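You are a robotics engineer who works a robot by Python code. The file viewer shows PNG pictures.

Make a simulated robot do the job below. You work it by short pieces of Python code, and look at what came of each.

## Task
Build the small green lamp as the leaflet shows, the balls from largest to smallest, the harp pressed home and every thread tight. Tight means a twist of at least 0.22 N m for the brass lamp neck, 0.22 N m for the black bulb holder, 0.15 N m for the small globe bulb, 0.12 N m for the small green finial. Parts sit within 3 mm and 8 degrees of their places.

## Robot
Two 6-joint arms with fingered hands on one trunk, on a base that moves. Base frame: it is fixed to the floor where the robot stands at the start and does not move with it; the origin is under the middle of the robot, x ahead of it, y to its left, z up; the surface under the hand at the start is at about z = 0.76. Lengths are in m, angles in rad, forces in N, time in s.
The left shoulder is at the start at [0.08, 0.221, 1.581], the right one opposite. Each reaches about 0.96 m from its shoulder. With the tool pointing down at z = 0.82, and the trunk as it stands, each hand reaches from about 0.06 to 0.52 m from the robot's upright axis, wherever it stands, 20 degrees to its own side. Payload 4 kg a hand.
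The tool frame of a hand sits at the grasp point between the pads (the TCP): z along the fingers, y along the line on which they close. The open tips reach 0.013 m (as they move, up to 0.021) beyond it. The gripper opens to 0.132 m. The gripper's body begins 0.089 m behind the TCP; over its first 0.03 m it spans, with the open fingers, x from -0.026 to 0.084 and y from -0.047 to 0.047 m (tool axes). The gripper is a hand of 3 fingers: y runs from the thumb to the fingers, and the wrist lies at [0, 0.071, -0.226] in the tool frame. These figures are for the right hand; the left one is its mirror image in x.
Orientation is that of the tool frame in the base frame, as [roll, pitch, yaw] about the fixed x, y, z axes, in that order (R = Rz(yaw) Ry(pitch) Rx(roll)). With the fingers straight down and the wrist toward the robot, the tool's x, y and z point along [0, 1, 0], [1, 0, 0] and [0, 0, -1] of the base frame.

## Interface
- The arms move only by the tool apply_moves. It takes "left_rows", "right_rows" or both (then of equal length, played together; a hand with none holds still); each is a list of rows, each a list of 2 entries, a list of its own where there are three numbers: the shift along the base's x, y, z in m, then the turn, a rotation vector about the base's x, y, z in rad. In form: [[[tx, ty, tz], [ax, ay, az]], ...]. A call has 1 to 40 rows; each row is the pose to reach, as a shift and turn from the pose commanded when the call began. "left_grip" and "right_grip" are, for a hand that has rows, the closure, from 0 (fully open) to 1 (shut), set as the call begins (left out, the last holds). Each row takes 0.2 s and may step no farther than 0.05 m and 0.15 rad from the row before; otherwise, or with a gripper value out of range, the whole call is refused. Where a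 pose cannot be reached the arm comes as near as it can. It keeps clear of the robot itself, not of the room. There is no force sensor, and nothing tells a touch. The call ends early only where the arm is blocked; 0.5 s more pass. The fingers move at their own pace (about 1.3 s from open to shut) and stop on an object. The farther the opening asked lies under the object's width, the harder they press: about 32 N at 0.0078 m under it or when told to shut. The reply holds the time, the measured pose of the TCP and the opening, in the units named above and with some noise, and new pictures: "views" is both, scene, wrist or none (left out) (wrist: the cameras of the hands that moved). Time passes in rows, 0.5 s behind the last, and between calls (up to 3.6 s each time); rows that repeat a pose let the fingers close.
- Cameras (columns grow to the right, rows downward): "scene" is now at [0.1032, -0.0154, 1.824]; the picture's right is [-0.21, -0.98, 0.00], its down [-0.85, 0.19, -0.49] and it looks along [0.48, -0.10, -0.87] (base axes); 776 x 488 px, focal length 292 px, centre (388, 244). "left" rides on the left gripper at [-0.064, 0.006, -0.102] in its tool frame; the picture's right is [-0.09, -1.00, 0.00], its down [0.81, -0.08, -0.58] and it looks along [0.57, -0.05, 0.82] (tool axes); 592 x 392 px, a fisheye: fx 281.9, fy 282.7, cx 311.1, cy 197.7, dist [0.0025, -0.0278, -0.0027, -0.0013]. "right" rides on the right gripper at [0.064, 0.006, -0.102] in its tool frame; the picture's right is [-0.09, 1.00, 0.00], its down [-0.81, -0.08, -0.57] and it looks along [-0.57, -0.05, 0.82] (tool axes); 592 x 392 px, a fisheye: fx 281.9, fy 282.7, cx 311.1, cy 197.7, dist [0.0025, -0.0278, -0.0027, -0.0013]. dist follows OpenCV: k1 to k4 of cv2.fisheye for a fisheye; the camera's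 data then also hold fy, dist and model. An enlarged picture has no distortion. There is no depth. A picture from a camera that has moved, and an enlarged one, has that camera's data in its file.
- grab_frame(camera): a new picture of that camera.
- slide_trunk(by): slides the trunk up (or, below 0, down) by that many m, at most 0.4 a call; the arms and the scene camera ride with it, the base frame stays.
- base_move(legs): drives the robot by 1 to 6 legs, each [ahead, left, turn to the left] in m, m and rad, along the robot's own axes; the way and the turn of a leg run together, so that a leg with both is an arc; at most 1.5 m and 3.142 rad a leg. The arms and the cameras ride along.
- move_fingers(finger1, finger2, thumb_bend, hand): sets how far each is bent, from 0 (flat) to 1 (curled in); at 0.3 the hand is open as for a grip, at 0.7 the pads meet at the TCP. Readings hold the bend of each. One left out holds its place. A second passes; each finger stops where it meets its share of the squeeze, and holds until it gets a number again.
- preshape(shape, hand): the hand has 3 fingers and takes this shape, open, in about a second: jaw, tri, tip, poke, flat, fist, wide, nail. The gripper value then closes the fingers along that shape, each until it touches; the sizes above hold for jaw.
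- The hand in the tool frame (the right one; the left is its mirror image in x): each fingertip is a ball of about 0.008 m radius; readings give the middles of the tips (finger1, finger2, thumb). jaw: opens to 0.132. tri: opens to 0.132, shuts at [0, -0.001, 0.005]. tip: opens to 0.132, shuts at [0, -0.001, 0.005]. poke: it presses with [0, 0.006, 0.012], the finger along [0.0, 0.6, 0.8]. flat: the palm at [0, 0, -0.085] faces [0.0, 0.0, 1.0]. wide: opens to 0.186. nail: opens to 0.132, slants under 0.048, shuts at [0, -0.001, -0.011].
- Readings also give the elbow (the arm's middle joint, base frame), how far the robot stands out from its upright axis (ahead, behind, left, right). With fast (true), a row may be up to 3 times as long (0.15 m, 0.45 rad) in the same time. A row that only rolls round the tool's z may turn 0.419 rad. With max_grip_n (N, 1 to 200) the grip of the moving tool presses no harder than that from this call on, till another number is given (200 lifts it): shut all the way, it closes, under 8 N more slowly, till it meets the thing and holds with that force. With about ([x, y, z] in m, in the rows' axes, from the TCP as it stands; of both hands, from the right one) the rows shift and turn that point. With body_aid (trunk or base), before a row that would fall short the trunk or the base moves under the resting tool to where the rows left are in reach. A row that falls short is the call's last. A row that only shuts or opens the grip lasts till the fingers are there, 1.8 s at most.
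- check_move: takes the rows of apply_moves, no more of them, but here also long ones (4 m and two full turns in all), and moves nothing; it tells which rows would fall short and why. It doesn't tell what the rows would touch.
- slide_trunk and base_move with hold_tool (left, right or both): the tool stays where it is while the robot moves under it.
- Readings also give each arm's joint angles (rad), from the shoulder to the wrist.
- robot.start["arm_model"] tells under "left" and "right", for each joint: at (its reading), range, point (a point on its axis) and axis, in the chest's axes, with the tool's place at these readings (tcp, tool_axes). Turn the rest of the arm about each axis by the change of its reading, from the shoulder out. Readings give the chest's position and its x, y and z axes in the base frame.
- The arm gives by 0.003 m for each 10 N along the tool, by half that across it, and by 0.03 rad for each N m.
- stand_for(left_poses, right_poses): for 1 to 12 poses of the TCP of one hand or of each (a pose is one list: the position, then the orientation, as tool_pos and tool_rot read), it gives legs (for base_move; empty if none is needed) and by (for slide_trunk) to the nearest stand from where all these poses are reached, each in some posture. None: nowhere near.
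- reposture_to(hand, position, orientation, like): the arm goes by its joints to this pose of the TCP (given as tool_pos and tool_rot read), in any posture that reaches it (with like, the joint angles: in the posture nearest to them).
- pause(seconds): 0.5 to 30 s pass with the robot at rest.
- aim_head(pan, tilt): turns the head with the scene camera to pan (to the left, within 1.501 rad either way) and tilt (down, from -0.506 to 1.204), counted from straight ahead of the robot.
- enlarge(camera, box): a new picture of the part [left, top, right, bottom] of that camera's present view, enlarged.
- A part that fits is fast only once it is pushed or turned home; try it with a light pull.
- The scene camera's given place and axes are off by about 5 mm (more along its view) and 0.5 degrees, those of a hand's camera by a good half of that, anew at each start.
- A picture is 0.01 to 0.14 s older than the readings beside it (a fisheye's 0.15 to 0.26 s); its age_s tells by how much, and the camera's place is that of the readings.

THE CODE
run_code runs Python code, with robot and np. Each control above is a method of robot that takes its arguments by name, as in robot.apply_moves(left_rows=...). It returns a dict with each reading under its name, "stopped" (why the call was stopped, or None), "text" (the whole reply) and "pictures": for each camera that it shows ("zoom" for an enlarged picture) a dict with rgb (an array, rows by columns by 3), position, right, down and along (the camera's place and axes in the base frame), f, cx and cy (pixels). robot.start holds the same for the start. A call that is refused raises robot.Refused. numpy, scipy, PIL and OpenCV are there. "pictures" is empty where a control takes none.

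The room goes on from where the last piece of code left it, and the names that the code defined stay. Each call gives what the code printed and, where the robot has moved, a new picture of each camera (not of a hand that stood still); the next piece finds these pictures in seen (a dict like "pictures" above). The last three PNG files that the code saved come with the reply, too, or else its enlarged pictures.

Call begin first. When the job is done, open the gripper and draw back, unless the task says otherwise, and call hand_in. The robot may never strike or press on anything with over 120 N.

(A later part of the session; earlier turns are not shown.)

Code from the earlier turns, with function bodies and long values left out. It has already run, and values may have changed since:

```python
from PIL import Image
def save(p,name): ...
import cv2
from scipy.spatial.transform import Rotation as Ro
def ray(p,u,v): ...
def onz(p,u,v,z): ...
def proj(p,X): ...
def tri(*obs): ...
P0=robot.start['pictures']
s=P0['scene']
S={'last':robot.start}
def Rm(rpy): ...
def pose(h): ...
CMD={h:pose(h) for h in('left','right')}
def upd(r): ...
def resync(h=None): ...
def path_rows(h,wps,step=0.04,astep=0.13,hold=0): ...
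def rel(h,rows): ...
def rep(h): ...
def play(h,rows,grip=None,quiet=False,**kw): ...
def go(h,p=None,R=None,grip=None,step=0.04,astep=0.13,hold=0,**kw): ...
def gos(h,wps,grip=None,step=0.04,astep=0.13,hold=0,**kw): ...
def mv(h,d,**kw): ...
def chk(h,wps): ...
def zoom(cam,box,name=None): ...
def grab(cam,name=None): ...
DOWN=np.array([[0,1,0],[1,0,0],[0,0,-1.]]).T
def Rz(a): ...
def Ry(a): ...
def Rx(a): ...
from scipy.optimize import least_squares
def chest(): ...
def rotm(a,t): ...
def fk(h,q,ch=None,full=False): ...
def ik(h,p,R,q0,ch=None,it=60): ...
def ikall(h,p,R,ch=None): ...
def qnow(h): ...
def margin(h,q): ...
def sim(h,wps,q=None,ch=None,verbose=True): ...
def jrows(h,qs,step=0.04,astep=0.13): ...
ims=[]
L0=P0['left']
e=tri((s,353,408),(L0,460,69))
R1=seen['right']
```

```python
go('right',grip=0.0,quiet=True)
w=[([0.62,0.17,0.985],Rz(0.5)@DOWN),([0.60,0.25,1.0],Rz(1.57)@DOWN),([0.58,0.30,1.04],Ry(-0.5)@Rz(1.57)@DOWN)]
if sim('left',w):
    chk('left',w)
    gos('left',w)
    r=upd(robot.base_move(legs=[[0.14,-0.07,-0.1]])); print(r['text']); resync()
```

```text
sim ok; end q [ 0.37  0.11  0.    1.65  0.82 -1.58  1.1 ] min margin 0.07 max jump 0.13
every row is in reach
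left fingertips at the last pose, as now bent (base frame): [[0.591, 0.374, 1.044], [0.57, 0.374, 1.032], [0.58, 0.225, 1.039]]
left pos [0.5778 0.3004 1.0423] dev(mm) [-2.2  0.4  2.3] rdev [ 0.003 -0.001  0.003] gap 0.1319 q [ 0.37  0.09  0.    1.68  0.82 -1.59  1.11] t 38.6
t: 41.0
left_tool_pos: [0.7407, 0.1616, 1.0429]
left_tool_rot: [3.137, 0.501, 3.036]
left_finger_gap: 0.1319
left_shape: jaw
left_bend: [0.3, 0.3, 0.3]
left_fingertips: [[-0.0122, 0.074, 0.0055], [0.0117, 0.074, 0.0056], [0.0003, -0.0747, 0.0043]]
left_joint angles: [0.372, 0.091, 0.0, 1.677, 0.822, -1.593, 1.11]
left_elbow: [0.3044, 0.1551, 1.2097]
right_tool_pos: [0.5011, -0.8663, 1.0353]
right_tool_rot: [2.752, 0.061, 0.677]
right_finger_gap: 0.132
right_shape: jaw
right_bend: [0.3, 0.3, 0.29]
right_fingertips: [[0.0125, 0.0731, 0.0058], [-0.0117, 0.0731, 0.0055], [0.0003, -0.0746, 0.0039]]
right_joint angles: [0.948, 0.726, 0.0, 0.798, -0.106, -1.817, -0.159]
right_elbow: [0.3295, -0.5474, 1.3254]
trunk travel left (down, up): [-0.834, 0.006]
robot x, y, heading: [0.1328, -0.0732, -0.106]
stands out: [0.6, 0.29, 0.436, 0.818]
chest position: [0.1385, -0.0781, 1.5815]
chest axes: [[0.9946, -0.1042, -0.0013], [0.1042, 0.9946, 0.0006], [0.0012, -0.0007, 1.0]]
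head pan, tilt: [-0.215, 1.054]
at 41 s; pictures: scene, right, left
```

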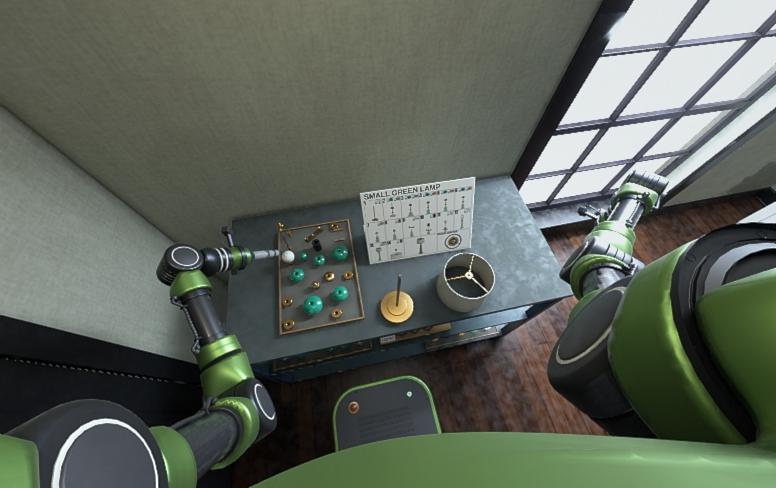

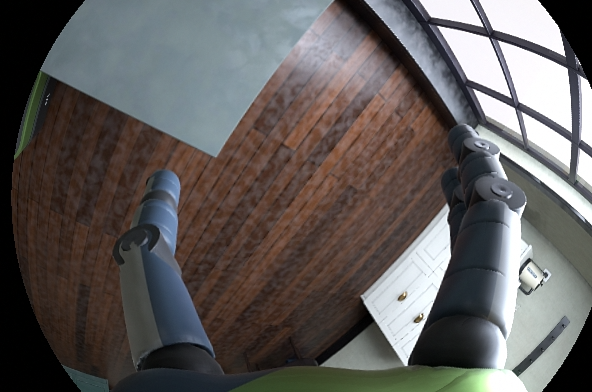

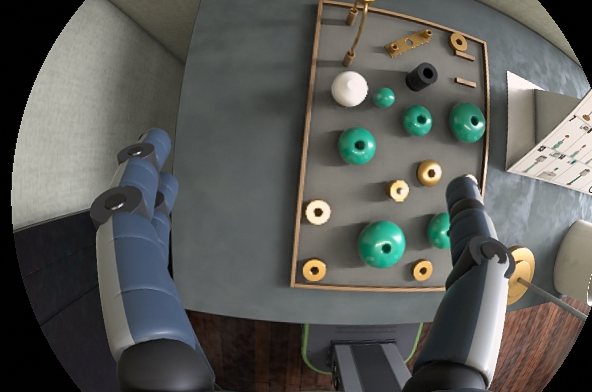

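```python
V={}
V['A1']=zoom('left',[300,0,510,140],'a.png')
V['A2']=zoom('left',[280,150,490,295],'b.png')
V['A3']=zoom('left',[310,80,500,205],'c.png')
for k in V: print({a:b for a,b in V[k].items() if a!='rgb'},V[k]['rgb'].shape)
```

```text
{'position': array([0.7487, 0.1676, 1.1629]), 'right': array([-0.0221, -0.9989,  0.0419]), 'down': array([-0.9933,  0.0267,  0.1123]), 'along': array([-0.1132, -0.0391, -0.9928]), 'f': 483.9, 'cx': 23.0, 'cy': 628.0, 'age_s': 0.244} (592, 592, 3)
{'position': array([0.7487, 0.1676, 1.1629]), 'right': array([-0.0221, -0.9989,  0.0419]), 'down': array([-0.9933,  0.0267,  0.1123]), 'along': array([-0.1132, -0.0391, -0.9928]), 'f': 659.7, 'cx': 76.0, 'cy': 221.6, 'age_s': 0.244} (592, 592, 3)
{'position': array([0.7487, 0.1676, 1.1629]), 'right': array([-0.0221, -0.9989,  0.0419]), 'down': array([-0.9933,  0.0267,  0.1123]), 'along': array([-0.1132, -0.0391, -0.9928]), 'f': 677.2, 'cx': 2.8, 'cy': 468.4, 'age_s': 0.244} (592, 592, 3)
at 41 s; pictures: a.png, b.png, c.png
```

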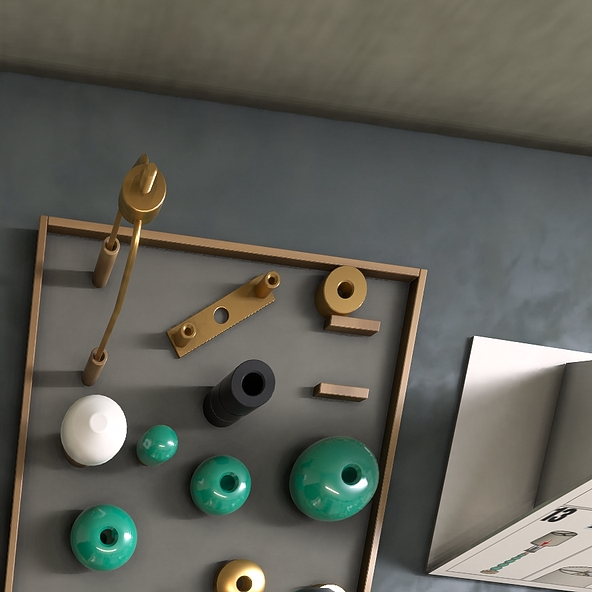

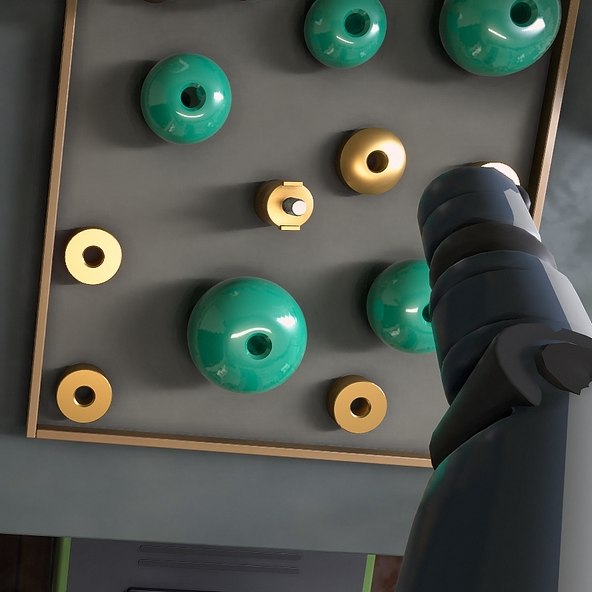

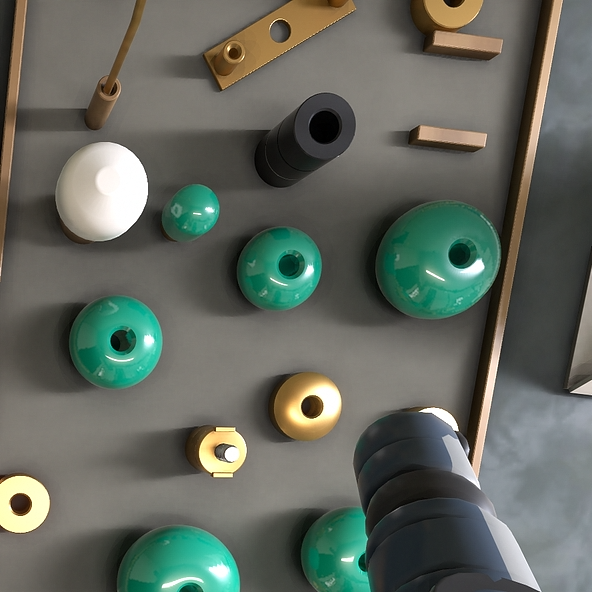

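```python
def zat(cam,X,half=40,name=None,ref=None):
    p=ref if ref is not None else campose(cam)
    u,v=proj(p,X); W,H=(776,488) if cam=='scene' else (592,392)
    hw,hh=(half*1.59,half) if cam=='scene' else (half,half)
    b=[max(0,u-hw),max(0,v-hh),min(W,u+hw),min(H,v+hh)]
    return zoom(cam,b,name)
def campose(cam): return grab(cam)
w=[([0.74,-0.02,1.03],Rz(-0.1)@Ry(-0.5)@Rz(1.57)@DOWN)]
if sim('left',w):
    gos('left',w,hold=2)
    V['B0']=grab('left')
    V['B1']=zat('left',[0.9,0,0.79],90,'a.png',V['B0'])
    V['B2']=zat('left',[0.66,0.03,0.79],110,'b.png',V['B0'])
    V['B3']=zat('left',[0.543,-0.243,0.88],70,'c.png',V['B0'])
```

```text
sim ok; end q [-0.08  0.08  0.    1.65  0.7  -1.26  1.41] min margin 0.47 max jump 0.07
left pos [ 0.7401 -0.02    1.029 ] dev(mm) [ 0.1 -0.  -1. ] rdev [ 0.005 -0.002 -0.003] gap 0.1319 q [-0.08  0.06  0.    1.67  0.7  -1.26  1.41] t 42.7
at 43 s; pictures: scene, left, a.png, b.png, c.png
```

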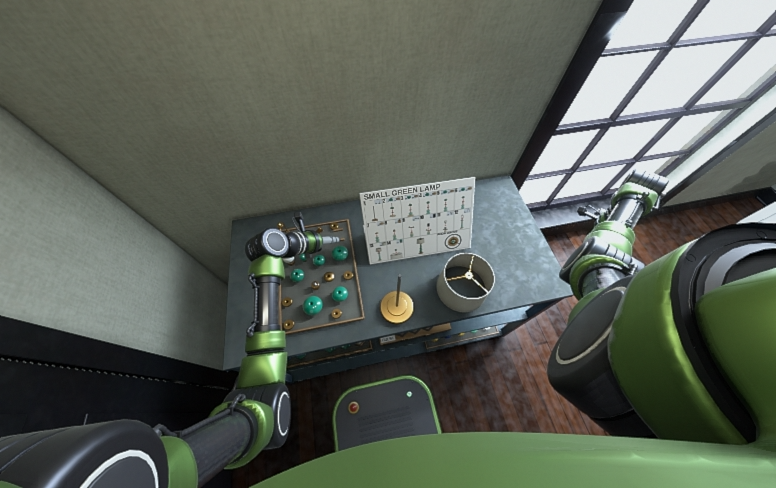

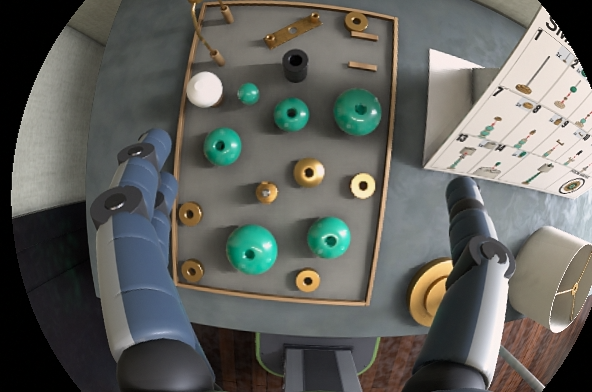

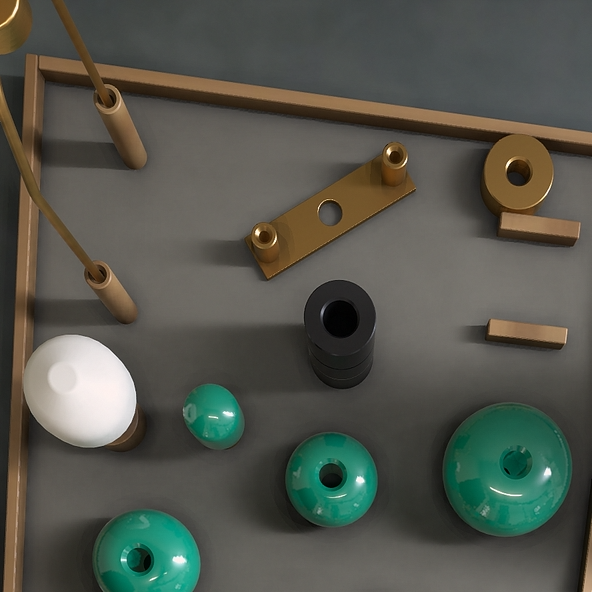

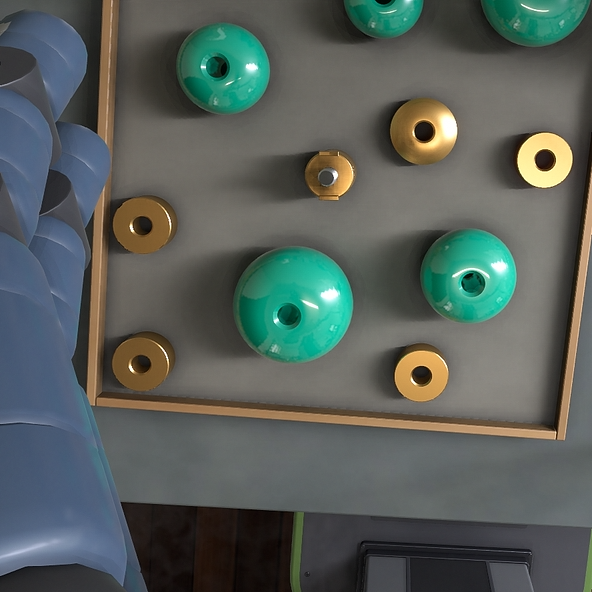

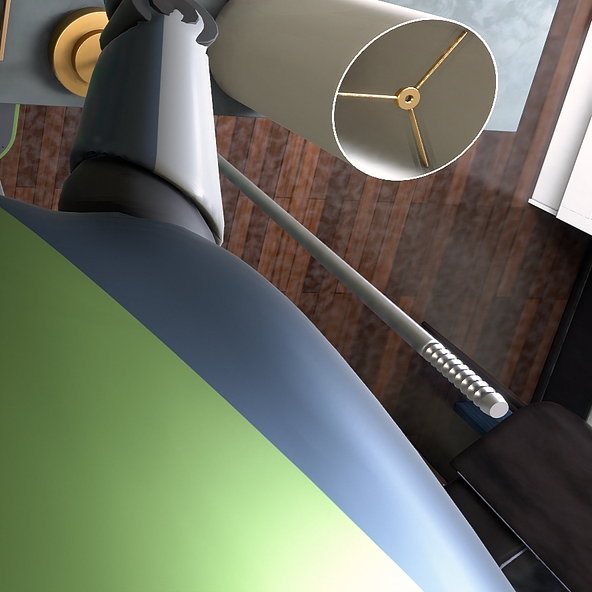

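```python
A1,A2,A3,B1,B2,B3=[V[k] for k in('A1','A2','A3','B1','B2','B3')]
F={
's_NL':[(A2,84,395.5),(B2,139.5,364)],
's_ML':[(A2,93,256.5),(B2,141,226)],
's_NR':[(A2,360.5,407.5),(B2,421.5,376)],
's_FR':[(A1,345,289),(B1,518,171)],
'b1':[(A2,259,346),(B2,288,315)],
'b2':[(A3,462,253),(B1,517,463)],
'b4':[(A2,193,97),(B2,215,67)],
'b5':[(A3,291.5,265),(B1,331,475)],
'cap':[(A2,377,161),(B2,424.5,131)],
'neck':[(A2,298,207.5),(B2,326.5,178)],
'holder':[(A3,325,126),(B1,340,318)],
'bulb':[(A3,108,181),(B1,62,380)],
'sad_c':[(A1,221.5,315.5),(B1,329.5,213)],
'sad_l':[(A1,189,330),(B1,264,235)],
'sad_r':[(A1,272,279),(B1,395,155)],
'post_n':[(A1,99,355),(B1,97,274)],
'post_f':[(A1,112,243),(B1,107,96)],
'rimNL':[(A2,28,437),(B2,87,405)],
}
T={}
for k,o in F.items(): T[k],e=tri(*o); print(k,T[k],e)
print('s_MR',onz(B2,545,160,0.777),'b3',onz(B2,473,283,0.805))
def dia(p,a,b,X):
    o,d1=ray(p,*a);o,d2=ray(p,*b); return 2*np.linalg.norm(X-o)*np.sin(np.arccos(d1@d2)/2)
print('spacer od',np.linalg.norm(onz(B2,395,376,0.777)-onz(B2,448,376,0.777)),'id',np.linalg.norm(onz(B2,412,376,0.777)-onz(B2,431,376,0.777)))
for k,p,a,b in[('b1',B2,(233,305),(353,305)),('b2',B1,(443,470),(572,470)),('b4',B2,(177,68),(270,68)),('b5',B1,(286,480),(378,480))]:
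    X=T[k].copy(); X[2]=(X[2]+0.764)/2; print(k,dia(p,a,b,X))
X=onz(B2,468,276,0.785); print('b3',dia(B2,(420,276),(517,276),X))
print('cap',np.linalg.norm(onz(B2,390,131,0.772)-onz(B2,458,131,0.772)))
sc=seen['scene']
print('rodtop',tri((B3,499,409),(sc,400,276),(s,429,232.5)))
```

```text
s_NL [0.599  0.1499 0.7763] [0.001, 0.001]
s_ML [0.6844 0.1427 0.7763] [0.0009, 0.0009]
s_NR [ 0.5841 -0.0224  0.7749] [0.001, 0.001]
s_FR [ 0.9592 -0.0995  0.7775] [0.0007, 0.0007]
b1 [0.6364 0.0524 0.8071] [0.0013, 0.0013]
b2 [ 0.8169 -0.0933  0.8031] [0.0007, 0.0007]
b4 [0.7752 0.0873 0.798 ] [0.0009, 0.0009]
b5 [ 0.814  -0.0055  0.7939] [0.001, 0.001]
cap [ 0.7372 -0.0274  0.777 ] [0.001, 0.001]
neck [0.7129 0.0288 0.8004] [0.0009, 0.0009]
holder [ 0.8781 -0.0119  0.813 ] [0.0008, 0.0008]
bulb [0.8458 0.1025 0.8357] [0.0006, 0.0006]
sad_c [ 0.9446 -0.0078  0.7689] [0.0007, 0.0007]
sad_l [0.9272 0.0232 0.7835] [0.0007, 0.0007]
sad_r [ 0.9635 -0.0397  0.7821] [0.0006, 0.0006]
post_n [0.9006 0.0955 0.8049] [0.0005, 0.0005]
post_f [0.9731 0.0863 0.8055] [0.0004, 0.0004]
rimNL [0.5729 0.1848 0.7738] [0.001, 0.001]
s_MR [ 0.7192 -0.0998  0.777 ] b3 [ 0.6523 -0.0522  0.805 ]
spacer od 0.03304058245153068 id 0.011844702806526759
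b1 0.06960285793343447
b2 0.06313459103854213
b4 0.05075009034542529
b5 0.04578683302906194
b3 0.05792099047294176
cap 0.041053729032138296
rodtop (array([ 0.5385, -0.2402,  1.0563]), [0.0018, 0.0023, 0.0007])
at 43 s; pictures: none, as the robot has not moved
```

```python
A=[];C=[]
for i in range(8):
    r=upd(robot.pause(seconds=0.5)); p,R=pose('left'); A.append(np.r_[p-CMD['left'][0],Ro.from_matrix(R@CMD['left'][1].T).as_rotvec()]*1000)
    g=robot.grab_frame(camera='left'); c=g['pictures']['left']
    Rc=np.array([c['right'],c['down'],c['along']]).T
    C.append(np.r_[c['position'],Rc[:,2]])
    if i==0: print(g['text'], g.keys())
print(np.round(A,1)); print(np.array(C))
print(R.T@(c['position']-p),R.T@Rc)
print(r['text'])
```

```text
taken dict_keys(['stopped', 'text', 'taken', 'pictures'])
[[ 0.1 -0.3 -1.   5.3 -1.6 -2.7]
 [ 0.  -0.2 -1.   5.3 -1.6 -2.7]
 [ 0.  -0.1 -1.   5.3 -1.6 -2.7]
 [ 0.  -0.2 -1.   5.3 -1.6 -2.7]
 [ 0.  -0.2 -1.   5.3 -1.6 -2.7]
 [ 0.  -0.2 -1.   5.3 -1.6 -2.7]
 [ 0.  -0.2 -1.   5.3 -1.6 -2.7]
 [ 0.  -0.2 -1.   5.3 -1.6 -2.7]]
[[ 0.748  -0.0149  1.1485 -0.1143 -0.0387 -0.9927]
 [ 0.7479 -0.0148  1.1484 -0.1144 -0.0387 -0.9927]
 [ 0.7479 -0.0147  1.1484 -0.1144 -0.0387 -0.9927]
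 [ 0.748  -0.0147  1.1484 -0.1144 -0.0387 -0.9927]
 [ 0.748  -0.0148  1.1484 -0.1144 -0.0387 -0.9927]
 [ 0.7479 -0.0148  1.1484 -0.1144 -0.0387 -0.9927]
 [ 0.748  -0.0147  1.1484 -0.1144 -0.0387 -0.9927]
 [ 0.7479 -0.0148  1.1484 -0.1144 -0.0387 -0.9927]]
[-0.0637  0.0069 -0.1012] [[-0.0949  0.814   0.573 ]
 [-0.9955 -0.0766 -0.056 ]
 [-0.0017 -0.5757  0.8177]]
t: 46.8
left_tool_pos: [0.74, -0.0202, 1.029]
left_tool_rot: [3.135, 0.501, 3.035]
left_finger_gap: 0.1319
left_shape: jaw
left_bend: [0.3, 0.3, 0.3]
left_fingertips: [[-0.0122, 0.074, 0.0055], [0.0117, 0.074, 0.0056], [0.0003, -0.0747, 0.0043]]
left_joint angles: [-0.073, 0.065, 0.0, 1.67, 0.696, -1.265, 1.407]
left_elbow: [0.2999, 0.1254, 1.2107]
right_tool_pos: [0.5018, -0.8678, 1.0349]
right_tool_rot: [2.752, 0.06, 0.677]
right_finger_gap: 0.132
right_shape: jaw
right_bend: [0.3, 0.3, 0.29]
right_fingertips: [[0.0125, 0.0731, 0.0058], [-0.0117, 0.0731, 0.0055], [0.0003, -0.0746, 0.0039]]
right_joint angles: [0.948, 0.724, 0.0, 0.799, -0.106, -1.819, -0.159]
right_elbow: [0.3295, -0.5474, 1.3254]
trunk travel left (down, up): [-0.834, 0.006]
robot x, y, heading: [0.1328, -0.0732, -0.106]
stands out: [0.619, 0.29, 0.295, 0.818]
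chest position: [0.139, -0.0786, 1.5817]
chest axes: [[0.9946, -0.1042, -0.0023], [0.1042, 0.9946, 0.0015], [0.0021, -0.0017, 1.0]]
head pan, tilt: [-0.215, 1.052]
at 47 s; pictures: scene
```

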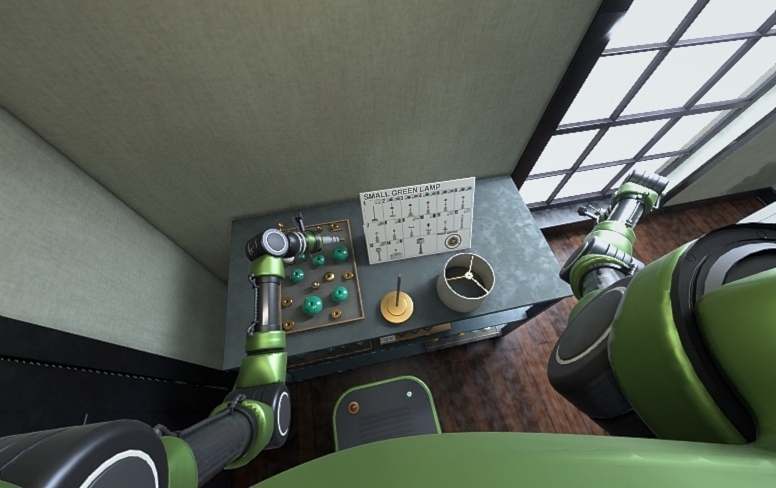

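```python
g=grab('left')
T['s_MR']=np.array([0.7192,-0.0998,0.777]);T['b3']=np.array([0.6523,-0.0522,0.802])
ims=[zat('left',T[k],h,None,g)['rgb'] for k,h in[('s_NR',22),('neck',22),('sad_c',36),('s_FR',30)]]
Image.fromarray(np.vstack([np.hstack(ims[:2]),np.hstack(ims[2:])])).save('a.png')
```

```text
at 47 s; pictures: a.png
```

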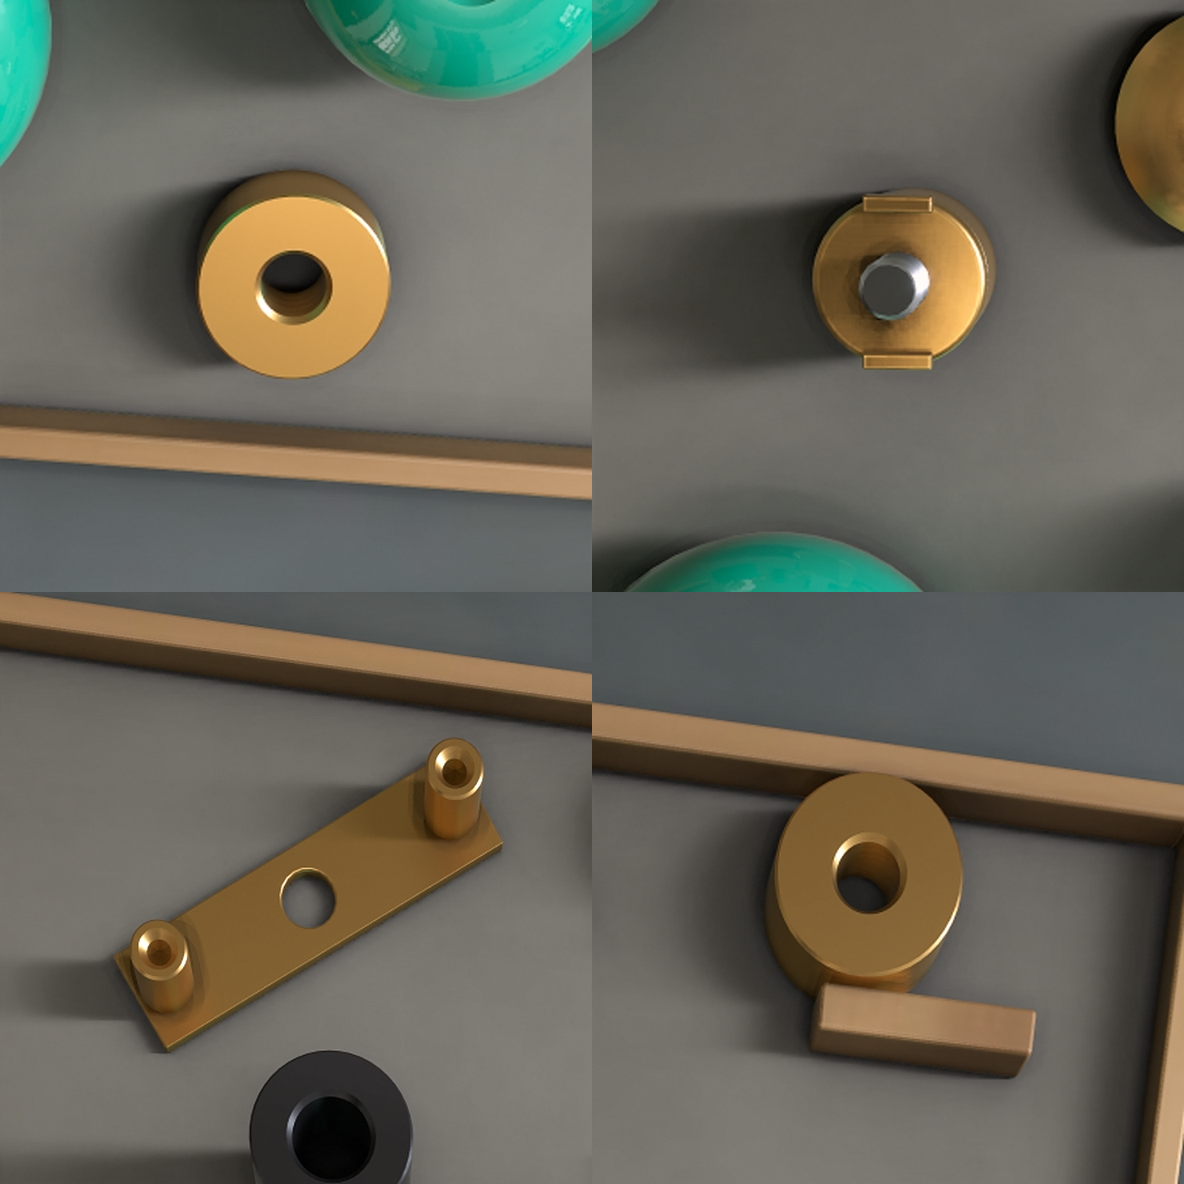

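```python
from scipy.ndimage import map_coordinates, gaussian_filter
def projn(p,X):
    d=np.asarray(X,float)-np.array(p['position']); c=np.stack([d@p['right'],d@p['down'],d@p['along']],-1)
    if p.get('dist') is not None:
        r=np.hypot(c[...,0],c[...,1]); th=np.arctan2(r,c[...,2]); k=p['dist']
        td=th*(1+k[0]*th**2+k[1]*th**4+k[2]*th**6+k[3]*th**8)
        return np.stack([p['cx']+p['f']*td*c[...,0]/r,p['cy']+p.get('fy',p['f'])*td*c[...,1]/r],-1)
    return np.stack([p['cx']+p['f']*c[...,0]/c[...,2],p['cy']+p['f']*c[...,1]/c[...,2]],-1)
def circ(X,r,n=72,R=np.eye(3)):
    a=np.linspace(0,2*np.pi,n,endpoint=False); return np.array(X)+r*(np.outer(np.cos(a),R[:,0])+np.outer(np.sin(a),R[:,1]))
def grads(p,sig=1.2):
    im=np.asarray(p['rgb']).astype(float); im=np.log(im+15)
    gx=np.stack([gaussian_filter(im[...,c],sig,order=(0,1)) for c in range(3)],-1); gy=np.stack([gaussian_filter(im[...,c],sig,order=(1,0)) for c in range(3)],-1)
    return gx,gy
def cscore(G,uv,nr,sh):
    P=uv[None]+sh[:,None]; s=0
    for c in range(3):
        s=s+(map_coordinates(G[0][...,c],[P[...,1],P[...,0]],order=1)*nr[:,0]+map_coordinates(G[1][...,c],[P[...,1],P[...,0]],order=1)*nr[:,1])**2
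    return (s**0.25).mean(1)
def cfit(p,X,radii,rng=0.006,R=np.eye(3),dz=None):
    # returns pixel of centre of concentric circles
    uv=[];nr=[]
    for j,r in enumerate(radii):
        Xc=np.array(X)+(0 if dz is None else dz[j]*R[:,2])
        u=projn(p,circ(Xc,r,72,R)); t=np.roll(u,-1,0)-np.roll(u,1,0); n=np.stack([t[:,1],-t[:,0]],1); n/=np.linalg.norm(n,axis=1)[:,None]; uv.append(u);nr.append(n)
    uv=np.vstack(uv);nr=np.vstack(nr); c=projn(p,X); sc=p['f']/np.dot(np.array(X)-p['position'],p['along']); best=np.zeros(2)
    for sig,span,st in((2.5,rng*sc,2.0),(1.0,3,0.3)):
        G=grads(p,sig); a=np.arange(-span,span+1e-6,st); sh=best+np.stack(np.meshgrid(a,a),-1).reshape(-1,2)
        sco=cscore(G,uv,nr,sh); best=sh[sco.argmax()]
    return c+best,sco.max(),uv+best
def draw(p,pts=None,col=(255,0,0),im=None):
    im=np.ascontiguousarray(np.asarray(p['rgb']).astype(np.uint8)).copy() if im is None else im
    if pts is not None:
        for u in np.atleast_2d(pts):
            if np.all(np.abs(u)<5000): cv2.circle(im,(int(round(u[0])),int(round(u[1]))),1,col,-1)
    return im
def sheet(ims,name='a.png',cols=2,size=None):
    ims=[np.asarray(i['rgb'] if isinstance(i,dict) else i).astype(np.uint8) for i in ims]
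    if size: ims=[cv2.resize(i,(size,int(i.shape[0]*size/i.shape[1])),interpolation=cv2.INTER_AREA) for i in ims]
    H=max(i.shape[0] for i in ims);W=max(i.shape[1] for i in ims);rows=(len(ims)+cols-1)//cols
    o=np.zeros((rows*H,min(cols,len(ims))*W,3),np.uint8)
    for k,i in enumerate(ims): o[(k//cols)*H:(k//cols)*H+i.shape[0],(k%cols)*W:(k%cols)*W+i.shape[1]]=i
    Image.fromarray(o).save(name)
OBS=[];MNT=[]
def survey(keys):
    g=grab('left'); p,R=pose('left'); Rc=np.array([g['right'],g['down'],g['along']]).T
    MNT.append(np.r_[R.T@(g['position']-p),Ro.from_matrix(R.T@Rc).as_rotvec()])
    for k in keys:
        u,v=proj(g,T[k])
        if not(60<u<540 and 25<v<340): continue
        z=zat('left',T[k],0.03*282/np.linalg.norm(T[k]-g['position']),None,g)
        OBS.append(dict(k=k,p=z,view=len(MNT)-1))
SP=['s_NL','s_ML','s_NR','s_MR','s_FR']
survey(SP)
base=Ry(-0.5)@Rz(1.57)@DOWN
poses=[([0.66,0.06,0.95],Rz(-0.1)@Ry(-0.6)@Rz(1.57)@DOWN),([0.66,0.10,0.95],Rz(-0.7)@Ry(-0.9)@Rz(1.57)@DOWN),([0.70,0.08,0.97],Rz(0.7)@Ry(-0.5)@Rz(1.57)@DOWN),([0.70,0.06,0.97],Rz(0.6)@Ry(0.0)@Rz(1.57)@DOWN),([0.70,0.12,0.97],Rz(0.5)@DOWN)]
sim('left',poses)
```

```text
sim fail at row 46 [0.7    0.1094 0.97  ] [ 0.15  0.38  0.    1.15  0.51 -2.01  0.85]
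at 47 s; pictures: 080_zoom.png, 081_zoom.png, 082_zoom.png
```

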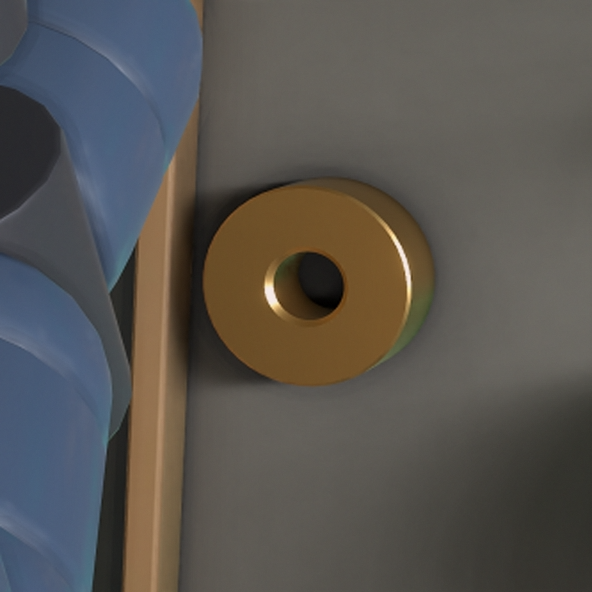

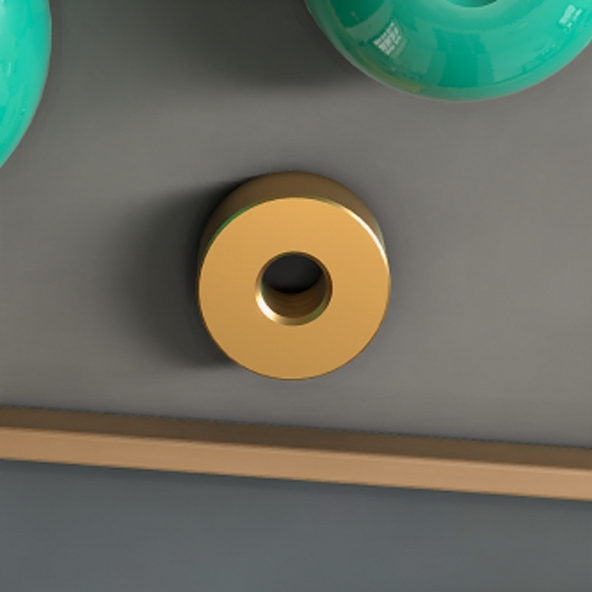

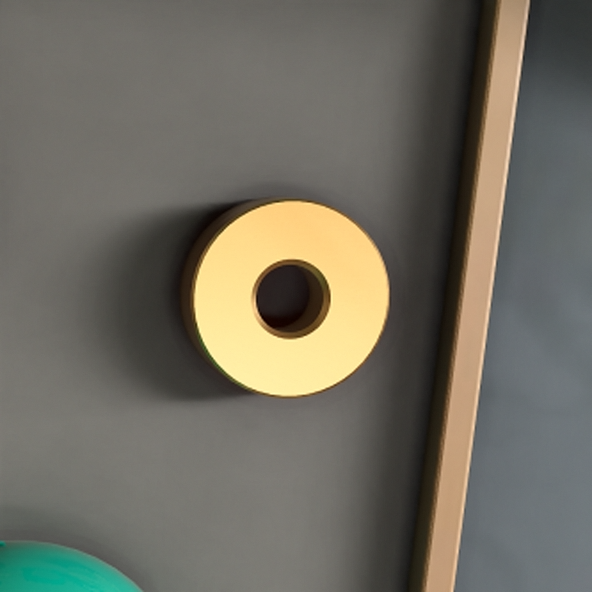

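```python
poses[-1]=([0.70,0.10,0.95],Rz(0.8)@DOWN)
if sim('left',poses):
    for w in poses:
        r=gos('left',[w],hold=3)
        if r['stopped']: break
        survey(SP)
ims=[]
for o in OBS:
    o['uv'],o['sc'],pts=cfit(o['p'],T[o['k']],[0.0162,0.0066]); ims.append(draw(o['p'],pts))
    print(o['view'],o['k'],o['uv'],round(o['sc'],3))
sheet(ims,'a.png',6,220); print(np.array(MNT))
```

```text
sim ok; end q [ 0.14  0.39  0.    1.07  0.5  -1.96  0.84] min margin 0.05 max jump 0.21
left pos [0.659  0.0596 0.9487] dev(mm) [-1.  -0.4 -1.3] rdev [-0.002  0.004 -0.004] gap 0.1319 q [ 0.14 -0.2   0.    1.67  0.87 -1.16  0.97] t 48.3
left pos [0.6594 0.1002 0.9495] dev(mm) [-0.6  0.2 -0.5] rdev [ 0.001  0.003 -0.002] gap 0.1319 q [ 0.49 -0.01  0.    1.35  1.   -1.74  0.1 ] t 50.3
left pos [0.6998 0.0813 0.9698] dev(mm) [-0.2  1.3 -0.2] rdev [-0.002 -0.002  0.   ] gap 0.1319 q [-0.1  -0.11  0.    1.69  0.17 -0.75  2.22] t 53.5
left pos [0.6998 0.0602 0.9696] dev(mm) [-0.2  0.2 -0.4] rdev [0.004 0.002 0.001] gap 0.1319 q [ 0.07  0.1   0.    1.53  0.58 -1.23  2.12] t 55.1
left pos [0.6989 0.1014 0.9507] dev(mm) [-1.1  1.4  0.7] rdev [-0.002 -0.003 -0.001] gap 0.1319 q [ 0.14  0.37  0.    1.11  0.51 -1.97  0.84] t 58.0
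0 s_NL [301.9519 285.2573] 0.301
0 s_ML [302.291  283.0397] 0.309
0 s_NR [290.6377 289.5551] 0.375
0 s_MR [293.1065 297.8604] 0.458
1 s_NL [306.9637 293.8109] 0.304
1 s_ML [305.4324 301.317 ] 0.295
1 s_NR [293.4819 283.1771] 0.36
1 s_MR [274.6912 320.7119] 0.484
2 s_NL [308.4907 272.1164] 0.321
2 s_ML [302.2989 277.7074] 0.315
2 s_NR [283.471  265.2405] 0.415
2 s_MR [280.5661 310.8227] 0.569
3 s_NL [321.083  312.9474] 0.311
3 s_ML [317.5848 322.056 ] 0.331
3 s_NR [327.0667 298.9184] 0.357
3 s_MR [296.4953 295.1887] 0.521
3 s_FR [271.4305 318.778 ] 0.398
4 s_NL [333.2289 321.5922] 0.308
4 s_ML [336.9748 321.7464] 0.312
4 s_NR [311.7063 301.0702] 0.35
4 s_MR [296.6035 312.1274] 0.503
4 s_FR [261.09   505.3301] 0.55
5 s_NL [298.2905 306.6022] 0.306
5 s_ML [297.1334 306.3687] 0.298
5 s_NR [271.4141 321.949 ] 0.304
[[-0.0637  0.0069 -0.1012 -0.4616  0.5105 -1.6075]
 [-0.063   0.007  -0.1023 -0.4631  0.5053 -1.6078]
 [-0.0643  0.0059 -0.1007 -0.4639  0.5081 -1.6069]
 [-0.0625  0.0049 -0.1017 -0.4642  0.5105 -1.6064]
 [-0.0647  0.0059 -0.1015 -0.4609  0.5097 -1.6044]
 [-0.0655  0.0071 -0.1004 -0.4617  0.5099 -1.6069]]
at 58 s; pictures: scene, left, a.png
```

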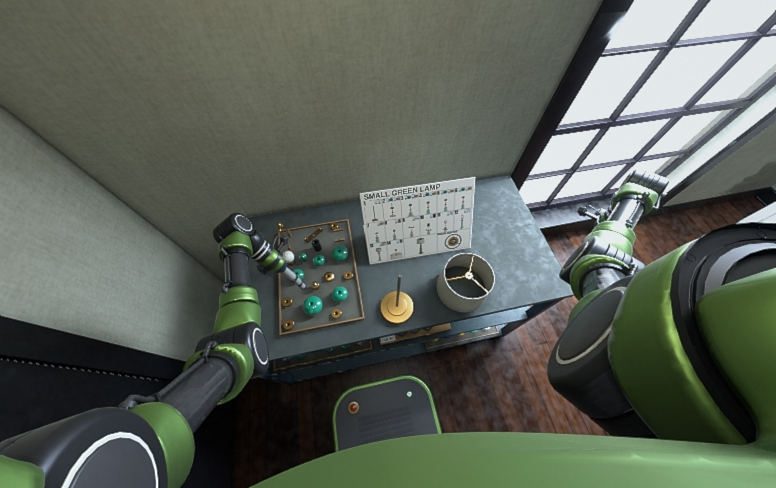

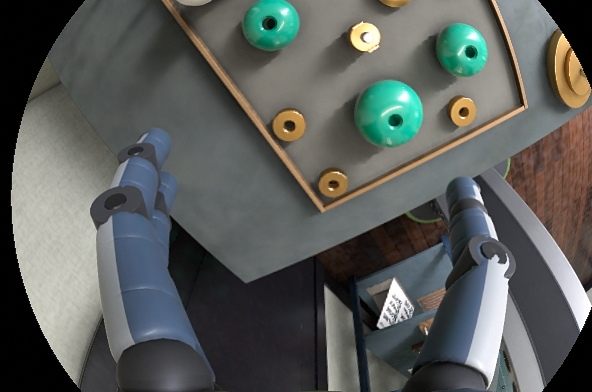

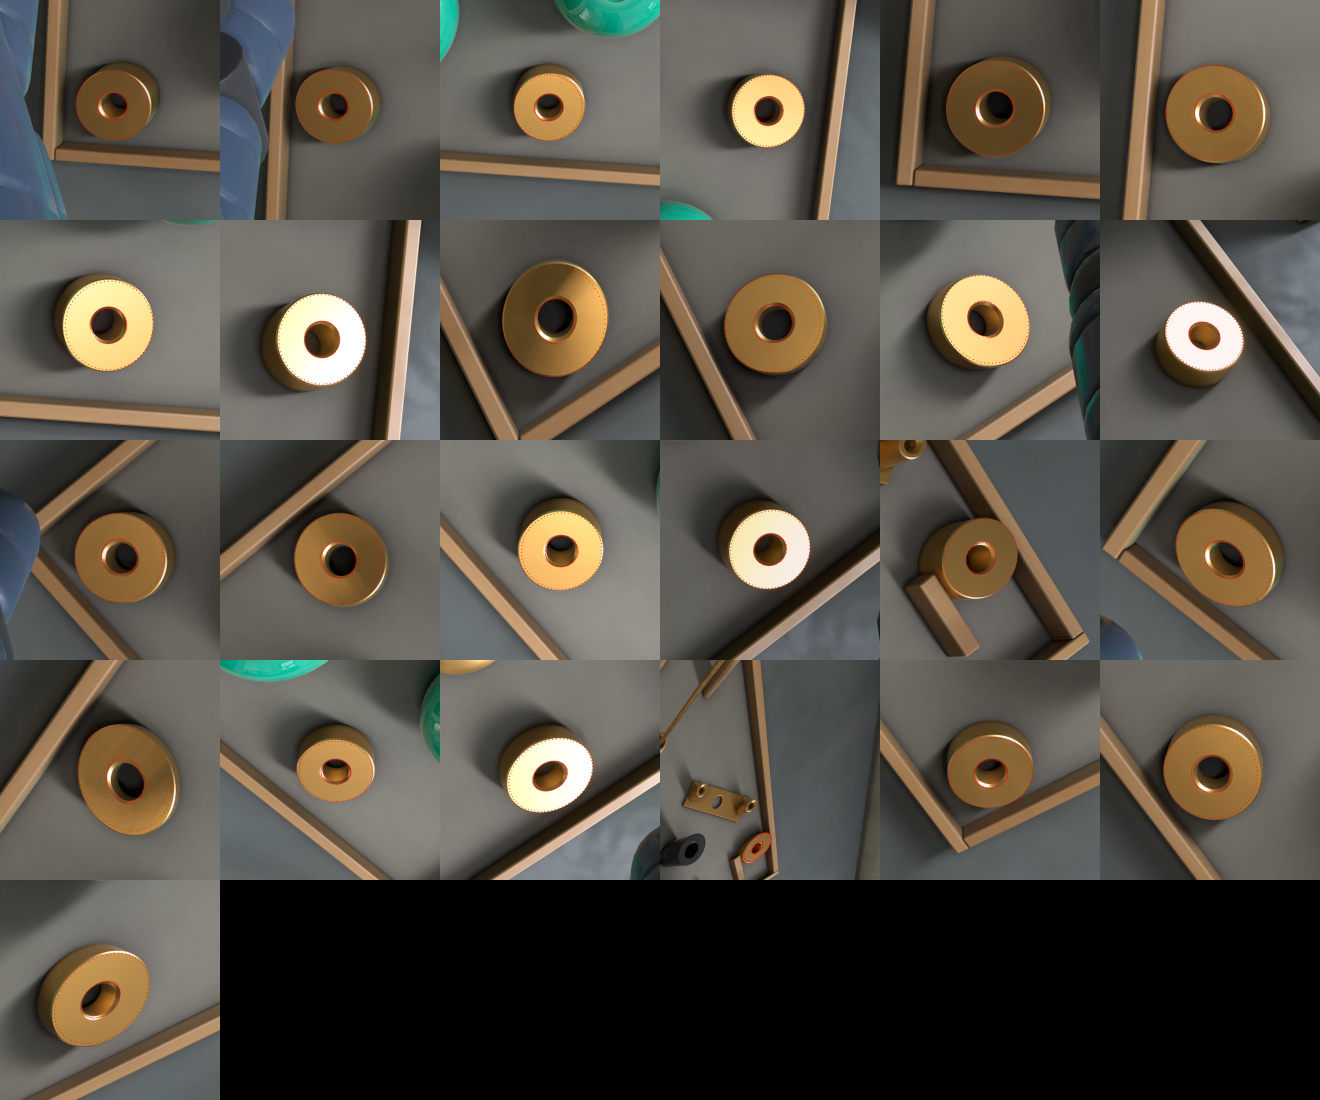

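```python
def corr(p,c):
    Rc=np.array([p['right'],p['down'],p['along']]).T; q=dict(p)
    q['position']=np.array(p['position'])+Rc@c[:3]; Rn=Rc@Ro.from_rotvec(c[3:6]).as_matrix()
    q['right'],q['down'],q['along']=Rn[:,0],Rn[:,1],Rn[:,2]; return q
def bundle(OBS,keys,T,fixc=False):
    def res(x):
        c=x[:6]; out=[]
        for o in OBS:
            X=x[6+3*keys.index(o['k']):][:3]; oo,d=ray(corr(o['p'],c),*o['uv']); out+=list(np.cross(X-oo,d)*1000)
        out+=list(c[:3]/0.003*0.3*(1000 if fixc else 1))+list(c[3:]/0.005*0.3*(1000 if fixc else 1))
        return np.array(out)
    s=least_squares(res,np.r_[np.zeros(6),np.concatenate([T[k] for k in keys])],x_scale=1e-3)
    r=np.linalg.norm(s.fun[:-6].reshape(-1,3),axis=1); cov=np.linalg.inv(s.jac.T@s.jac)*0.3**2
    print('c',s.x[:6]*1000,'sd',np.sqrt(np.diag(cov))[:6]*1000,'res',np.round(r,2))
    return s.x[:6],{k:s.x[6+3*i:9+3*i] for i,k in enumerate(keys)}
O2=[o for o in OBS if not(o['k']=='s_FR' and o['view']==4)]
O2=[o for o in O2 if o['k']!='s_FR']
bundle(O2,SP[:4],T,True)
cL,TT=bundle(O2,SP[:4],T); print(TT)
```

```text
c [-0.0002 -0.0011 -0.      0.001  -0.0001 -0.0002] sd [0.003 0.003 0.003 0.005 0.005 0.005] res [0.98 1.03 0.84 0.77 1.33 1.05 1.34 1.56 0.47 0.25 0.9  0.8  1.73 2.26 2.14 1.58 1.71 1.71 1.54 1.48 1.1  1.   0.86]
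c [-1.5089 -3.7795  1.6784 -4.7911  4.4328 -3.2954] sd [0.4937 0.6505 0.3607 1.7922 1.5053 1.012 ] res [0.4  0.75 0.08 0.2  1.11 0.9  0.96 1.26 0.73 0.84 0.86 0.67 0.32 1.37 0.8  0.68 0.93 0.65 0.83 0.24 0.52 0.43 0.59]
{'s_NL': array([0.6016, 0.1477, 0.7788]), 's_ML': array([0.6869, 0.1414, 0.7785]), 's_NR': array([ 0.5894, -0.0221,  0.7802]), 's_MR': array([ 0.7211, -0.0993,  0.7773])}
at 58 s; pictures: none, as the robot has not moved
```

```python
cmds=[(np.array([0.74,-0.02,1.03]),Rz(-0.1)@Ry(-0.5)@Rz(1.57)@DOWN)]+[(np.array(p),R) for p,R in poses]
views={o['view']:o['p'] for o in OBS}
M2=[]
for v in range(6):
    g=views[v];p,R=cmds[v];Rc=np.array([g['right'],g['down'],g['along']]).T
    M2.append(np.r_[R.T@(g['position']-p),Ro.from_matrix(R.T@Rc).as_rotvec()])
M2=np.array(M2);M1=np.array(MNT);print(M2);print(M1.std(0,ddof=1)*1000,M2.std(0,ddof=1)*1000,(M1-M2).std(0,ddof=1)*1000)
Mn=M1.mean(0); print(Mn)
def withpose(p,pos,R):
    q=dict(p);q['position']=pos+R@Mn[:3];Rn=R@Ro.from_rotvec(Mn[3:]).as_matrix();q['right'],q['down'],q['along']=Rn.T;return q
def toolfromcam(g,M):
    Rc=np.array([g['right'],g['down'],g['along']]).T; R=Rc@Ro.from_rotvec(M[3:]).as_matrix().T; return g['position']-R@M[:3],R
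print('cmd'); bundle([dict(o,p=withpose(o['p'],*cmds[o['view']])) for o in O2],SP[:4],T)
print('reading'); bundle([dict(o,p=withpose(o['p'],*toolfromcam(o['p'],M1[o['view']]))) for o in O2],SP[:4],T)
print('avg'); print(bundle([dict(o,p=withpose(o['p'],*toolfromcam(o['p'],(M1[o['view']]+Mn)/2))) for o in O2],SP[:4],T))
```

```text
[[-0.0632  0.006  -0.1004 -0.4643  0.5055 -1.604 ]
 [-0.0619  0.0069 -0.1015 -0.4634  0.5113 -1.6036]
 [-0.0639  0.0058 -0.1006 -0.465   0.5117 -1.6057]
 [-0.063   0.0064 -0.1012 -0.4622  0.5127 -1.607 ]
 [-0.0645  0.0058 -0.1012 -0.4633  0.5058 -1.6074]
 [-0.0634  0.0072 -0.1013 -0.4598  0.5069 -1.6068]]
[1.1025 0.8546 0.6927 1.3344 2.0187 1.201 ] [0.8887 0.5795 0.4245 1.8281 3.2671 1.6154] [0.8712 0.7556 0.6419 2.0231 4.5305 2.6597]
[-0.0639  0.0063 -0.1013 -0.4626  0.509  -1.6067]
cmd
c [ 0.3513  3.1547 -1.9502 11.0756 -2.2265 -7.0355] sd [0.4938 0.6617 0.3579 1.7989 1.4919 0.9992] res [0.41 0.34 0.5  1.   0.44 1.12 0.66 1.03 0.1  0.25 0.64 0.12 0.12 1.32 0.3  0.94 0.31 0.66 0.24 0.41 0.26 0.24 0.7 ]
reading
c [-2.4641 -1.5569 -2.171  -2.776   4.3785 -6.2531] sd [0.4943 0.6527 0.3593 1.7817 1.4919 0.9992] res [0.37 0.49 0.57 0.16 0.9  1.08 1.01 0.48 0.33 0.13 0.24 0.12 0.49 1.2  0.22 0.43 0.39 0.25 0.35 0.42 0.46 0.73 0.15]
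avg
c [-1.987  -2.6596 -0.2497 -3.7569  4.4052 -4.7867] sd [0.494  0.6517 0.36   1.7871 1.4986 1.0056] res [0.37 0.6  0.33 0.07 0.39 0.12 0.56 0.44 0.33 0.45 0.33 0.32 0.24 1.24 0.46 0.47 0.52 0.21 0.58 0.31 0.48 0.56 0.34]
(array([-0.002 , -0.0027, -0.0002, -0.0038,  0.0044, -0.0048]), {'s_NL': array([0.6004, 0.1487, 0.7794]), 's_ML': array([0.6861, 0.1425, 0.7789]), 's_NR': array([ 0.5884, -0.0219,  0.7807]), 's_MR': array([ 0.7208, -0.0992,  0.778 ])})
at 58 s; pictures: none, as the robot has not moved
```

```python
CAL={'left':np.array([-0.002,-0.0027,-0.0002,-0.0038,0.0044,-0.0048]),'right':np.zeros(6),'scene':np.zeros(6)}
# right camera in tool frame
rt=dict(position=np.array([0.064,0.006,-0.102]),right=np.array([-0.0949,0.9955,-0.0017]),down=np.array([-0.814,-0.0766,-0.5757]),along=np.array([-0.573,-0.056,0.8177]),f=281.9,fy=282.7,cx=311.1,cy=197.7,dist=P0['right']['dist'])
def onx(p,u,v,x):
    o,d=ray(p,u,v); return o+d*(x-o[0])/d[0]
print('open: f dist',onx(rt,481,148,0.021),'f mid',onx(rt,503,193,0.023),'f base',onx(rt,460,345,0.014),'th',onx(rt,135,243,0.012),'thbase',onx(rt,175,365,0.0))
print('.75: f dist',onx(rt,408,143,0.021),'f mid',onx(rt,470,186,0.023),'th',onx(rt,155,240,0.012))
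print('1: f dist',onx(rt,356,144,0.021),'f mid',onx(rt,424,184,0.023),'th',onx(rt,197,222,0.012))
print('tips .75', proj(rt,[0.012,0.0244,0.0048]),proj(rt,[-0.012,0.0244,0.0048]),proj(rt,[0,-0.025,0.0046]))
# side view for heights
w=[([0.66,0.12,0.97],Rz(1.57)@DOWN),([0.50,0.16,0.92],Rz(-0.35)@Ry(-1.2)@Rz(1.57)@DOWN)]
sim('left',w)
```

```text
open: f dist [ 0.021   0.0657 -0.0171] f mid [ 0.023   0.055  -0.0485] f base [ 0.014   0.0297 -0.0831] th [ 0.012  -0.0574 -0.0457] thbase [ 0.     -0.0351 -0.0801]
.75: f dist [ 0.021   0.0373 -0.0109] f mid [ 0.023   0.0459 -0.0439] th [ 0.012  -0.0492 -0.0444]
1: f dist [ 0.021   0.0181 -0.0092] f mid [ 0.023   0.0325 -0.0413] th [ 0.012  -0.0361 -0.0363]
tips .75 [365.8513 148.7533] [365.449  195.4849] [255.8219 182.3826]
sim ok; end q [ 1.18 -0.32  0.    1.34  1.   -1.88 -0.48] min margin 0.06 max jump 0.18
at 58 s; pictures: none, as the robot has not moved
```

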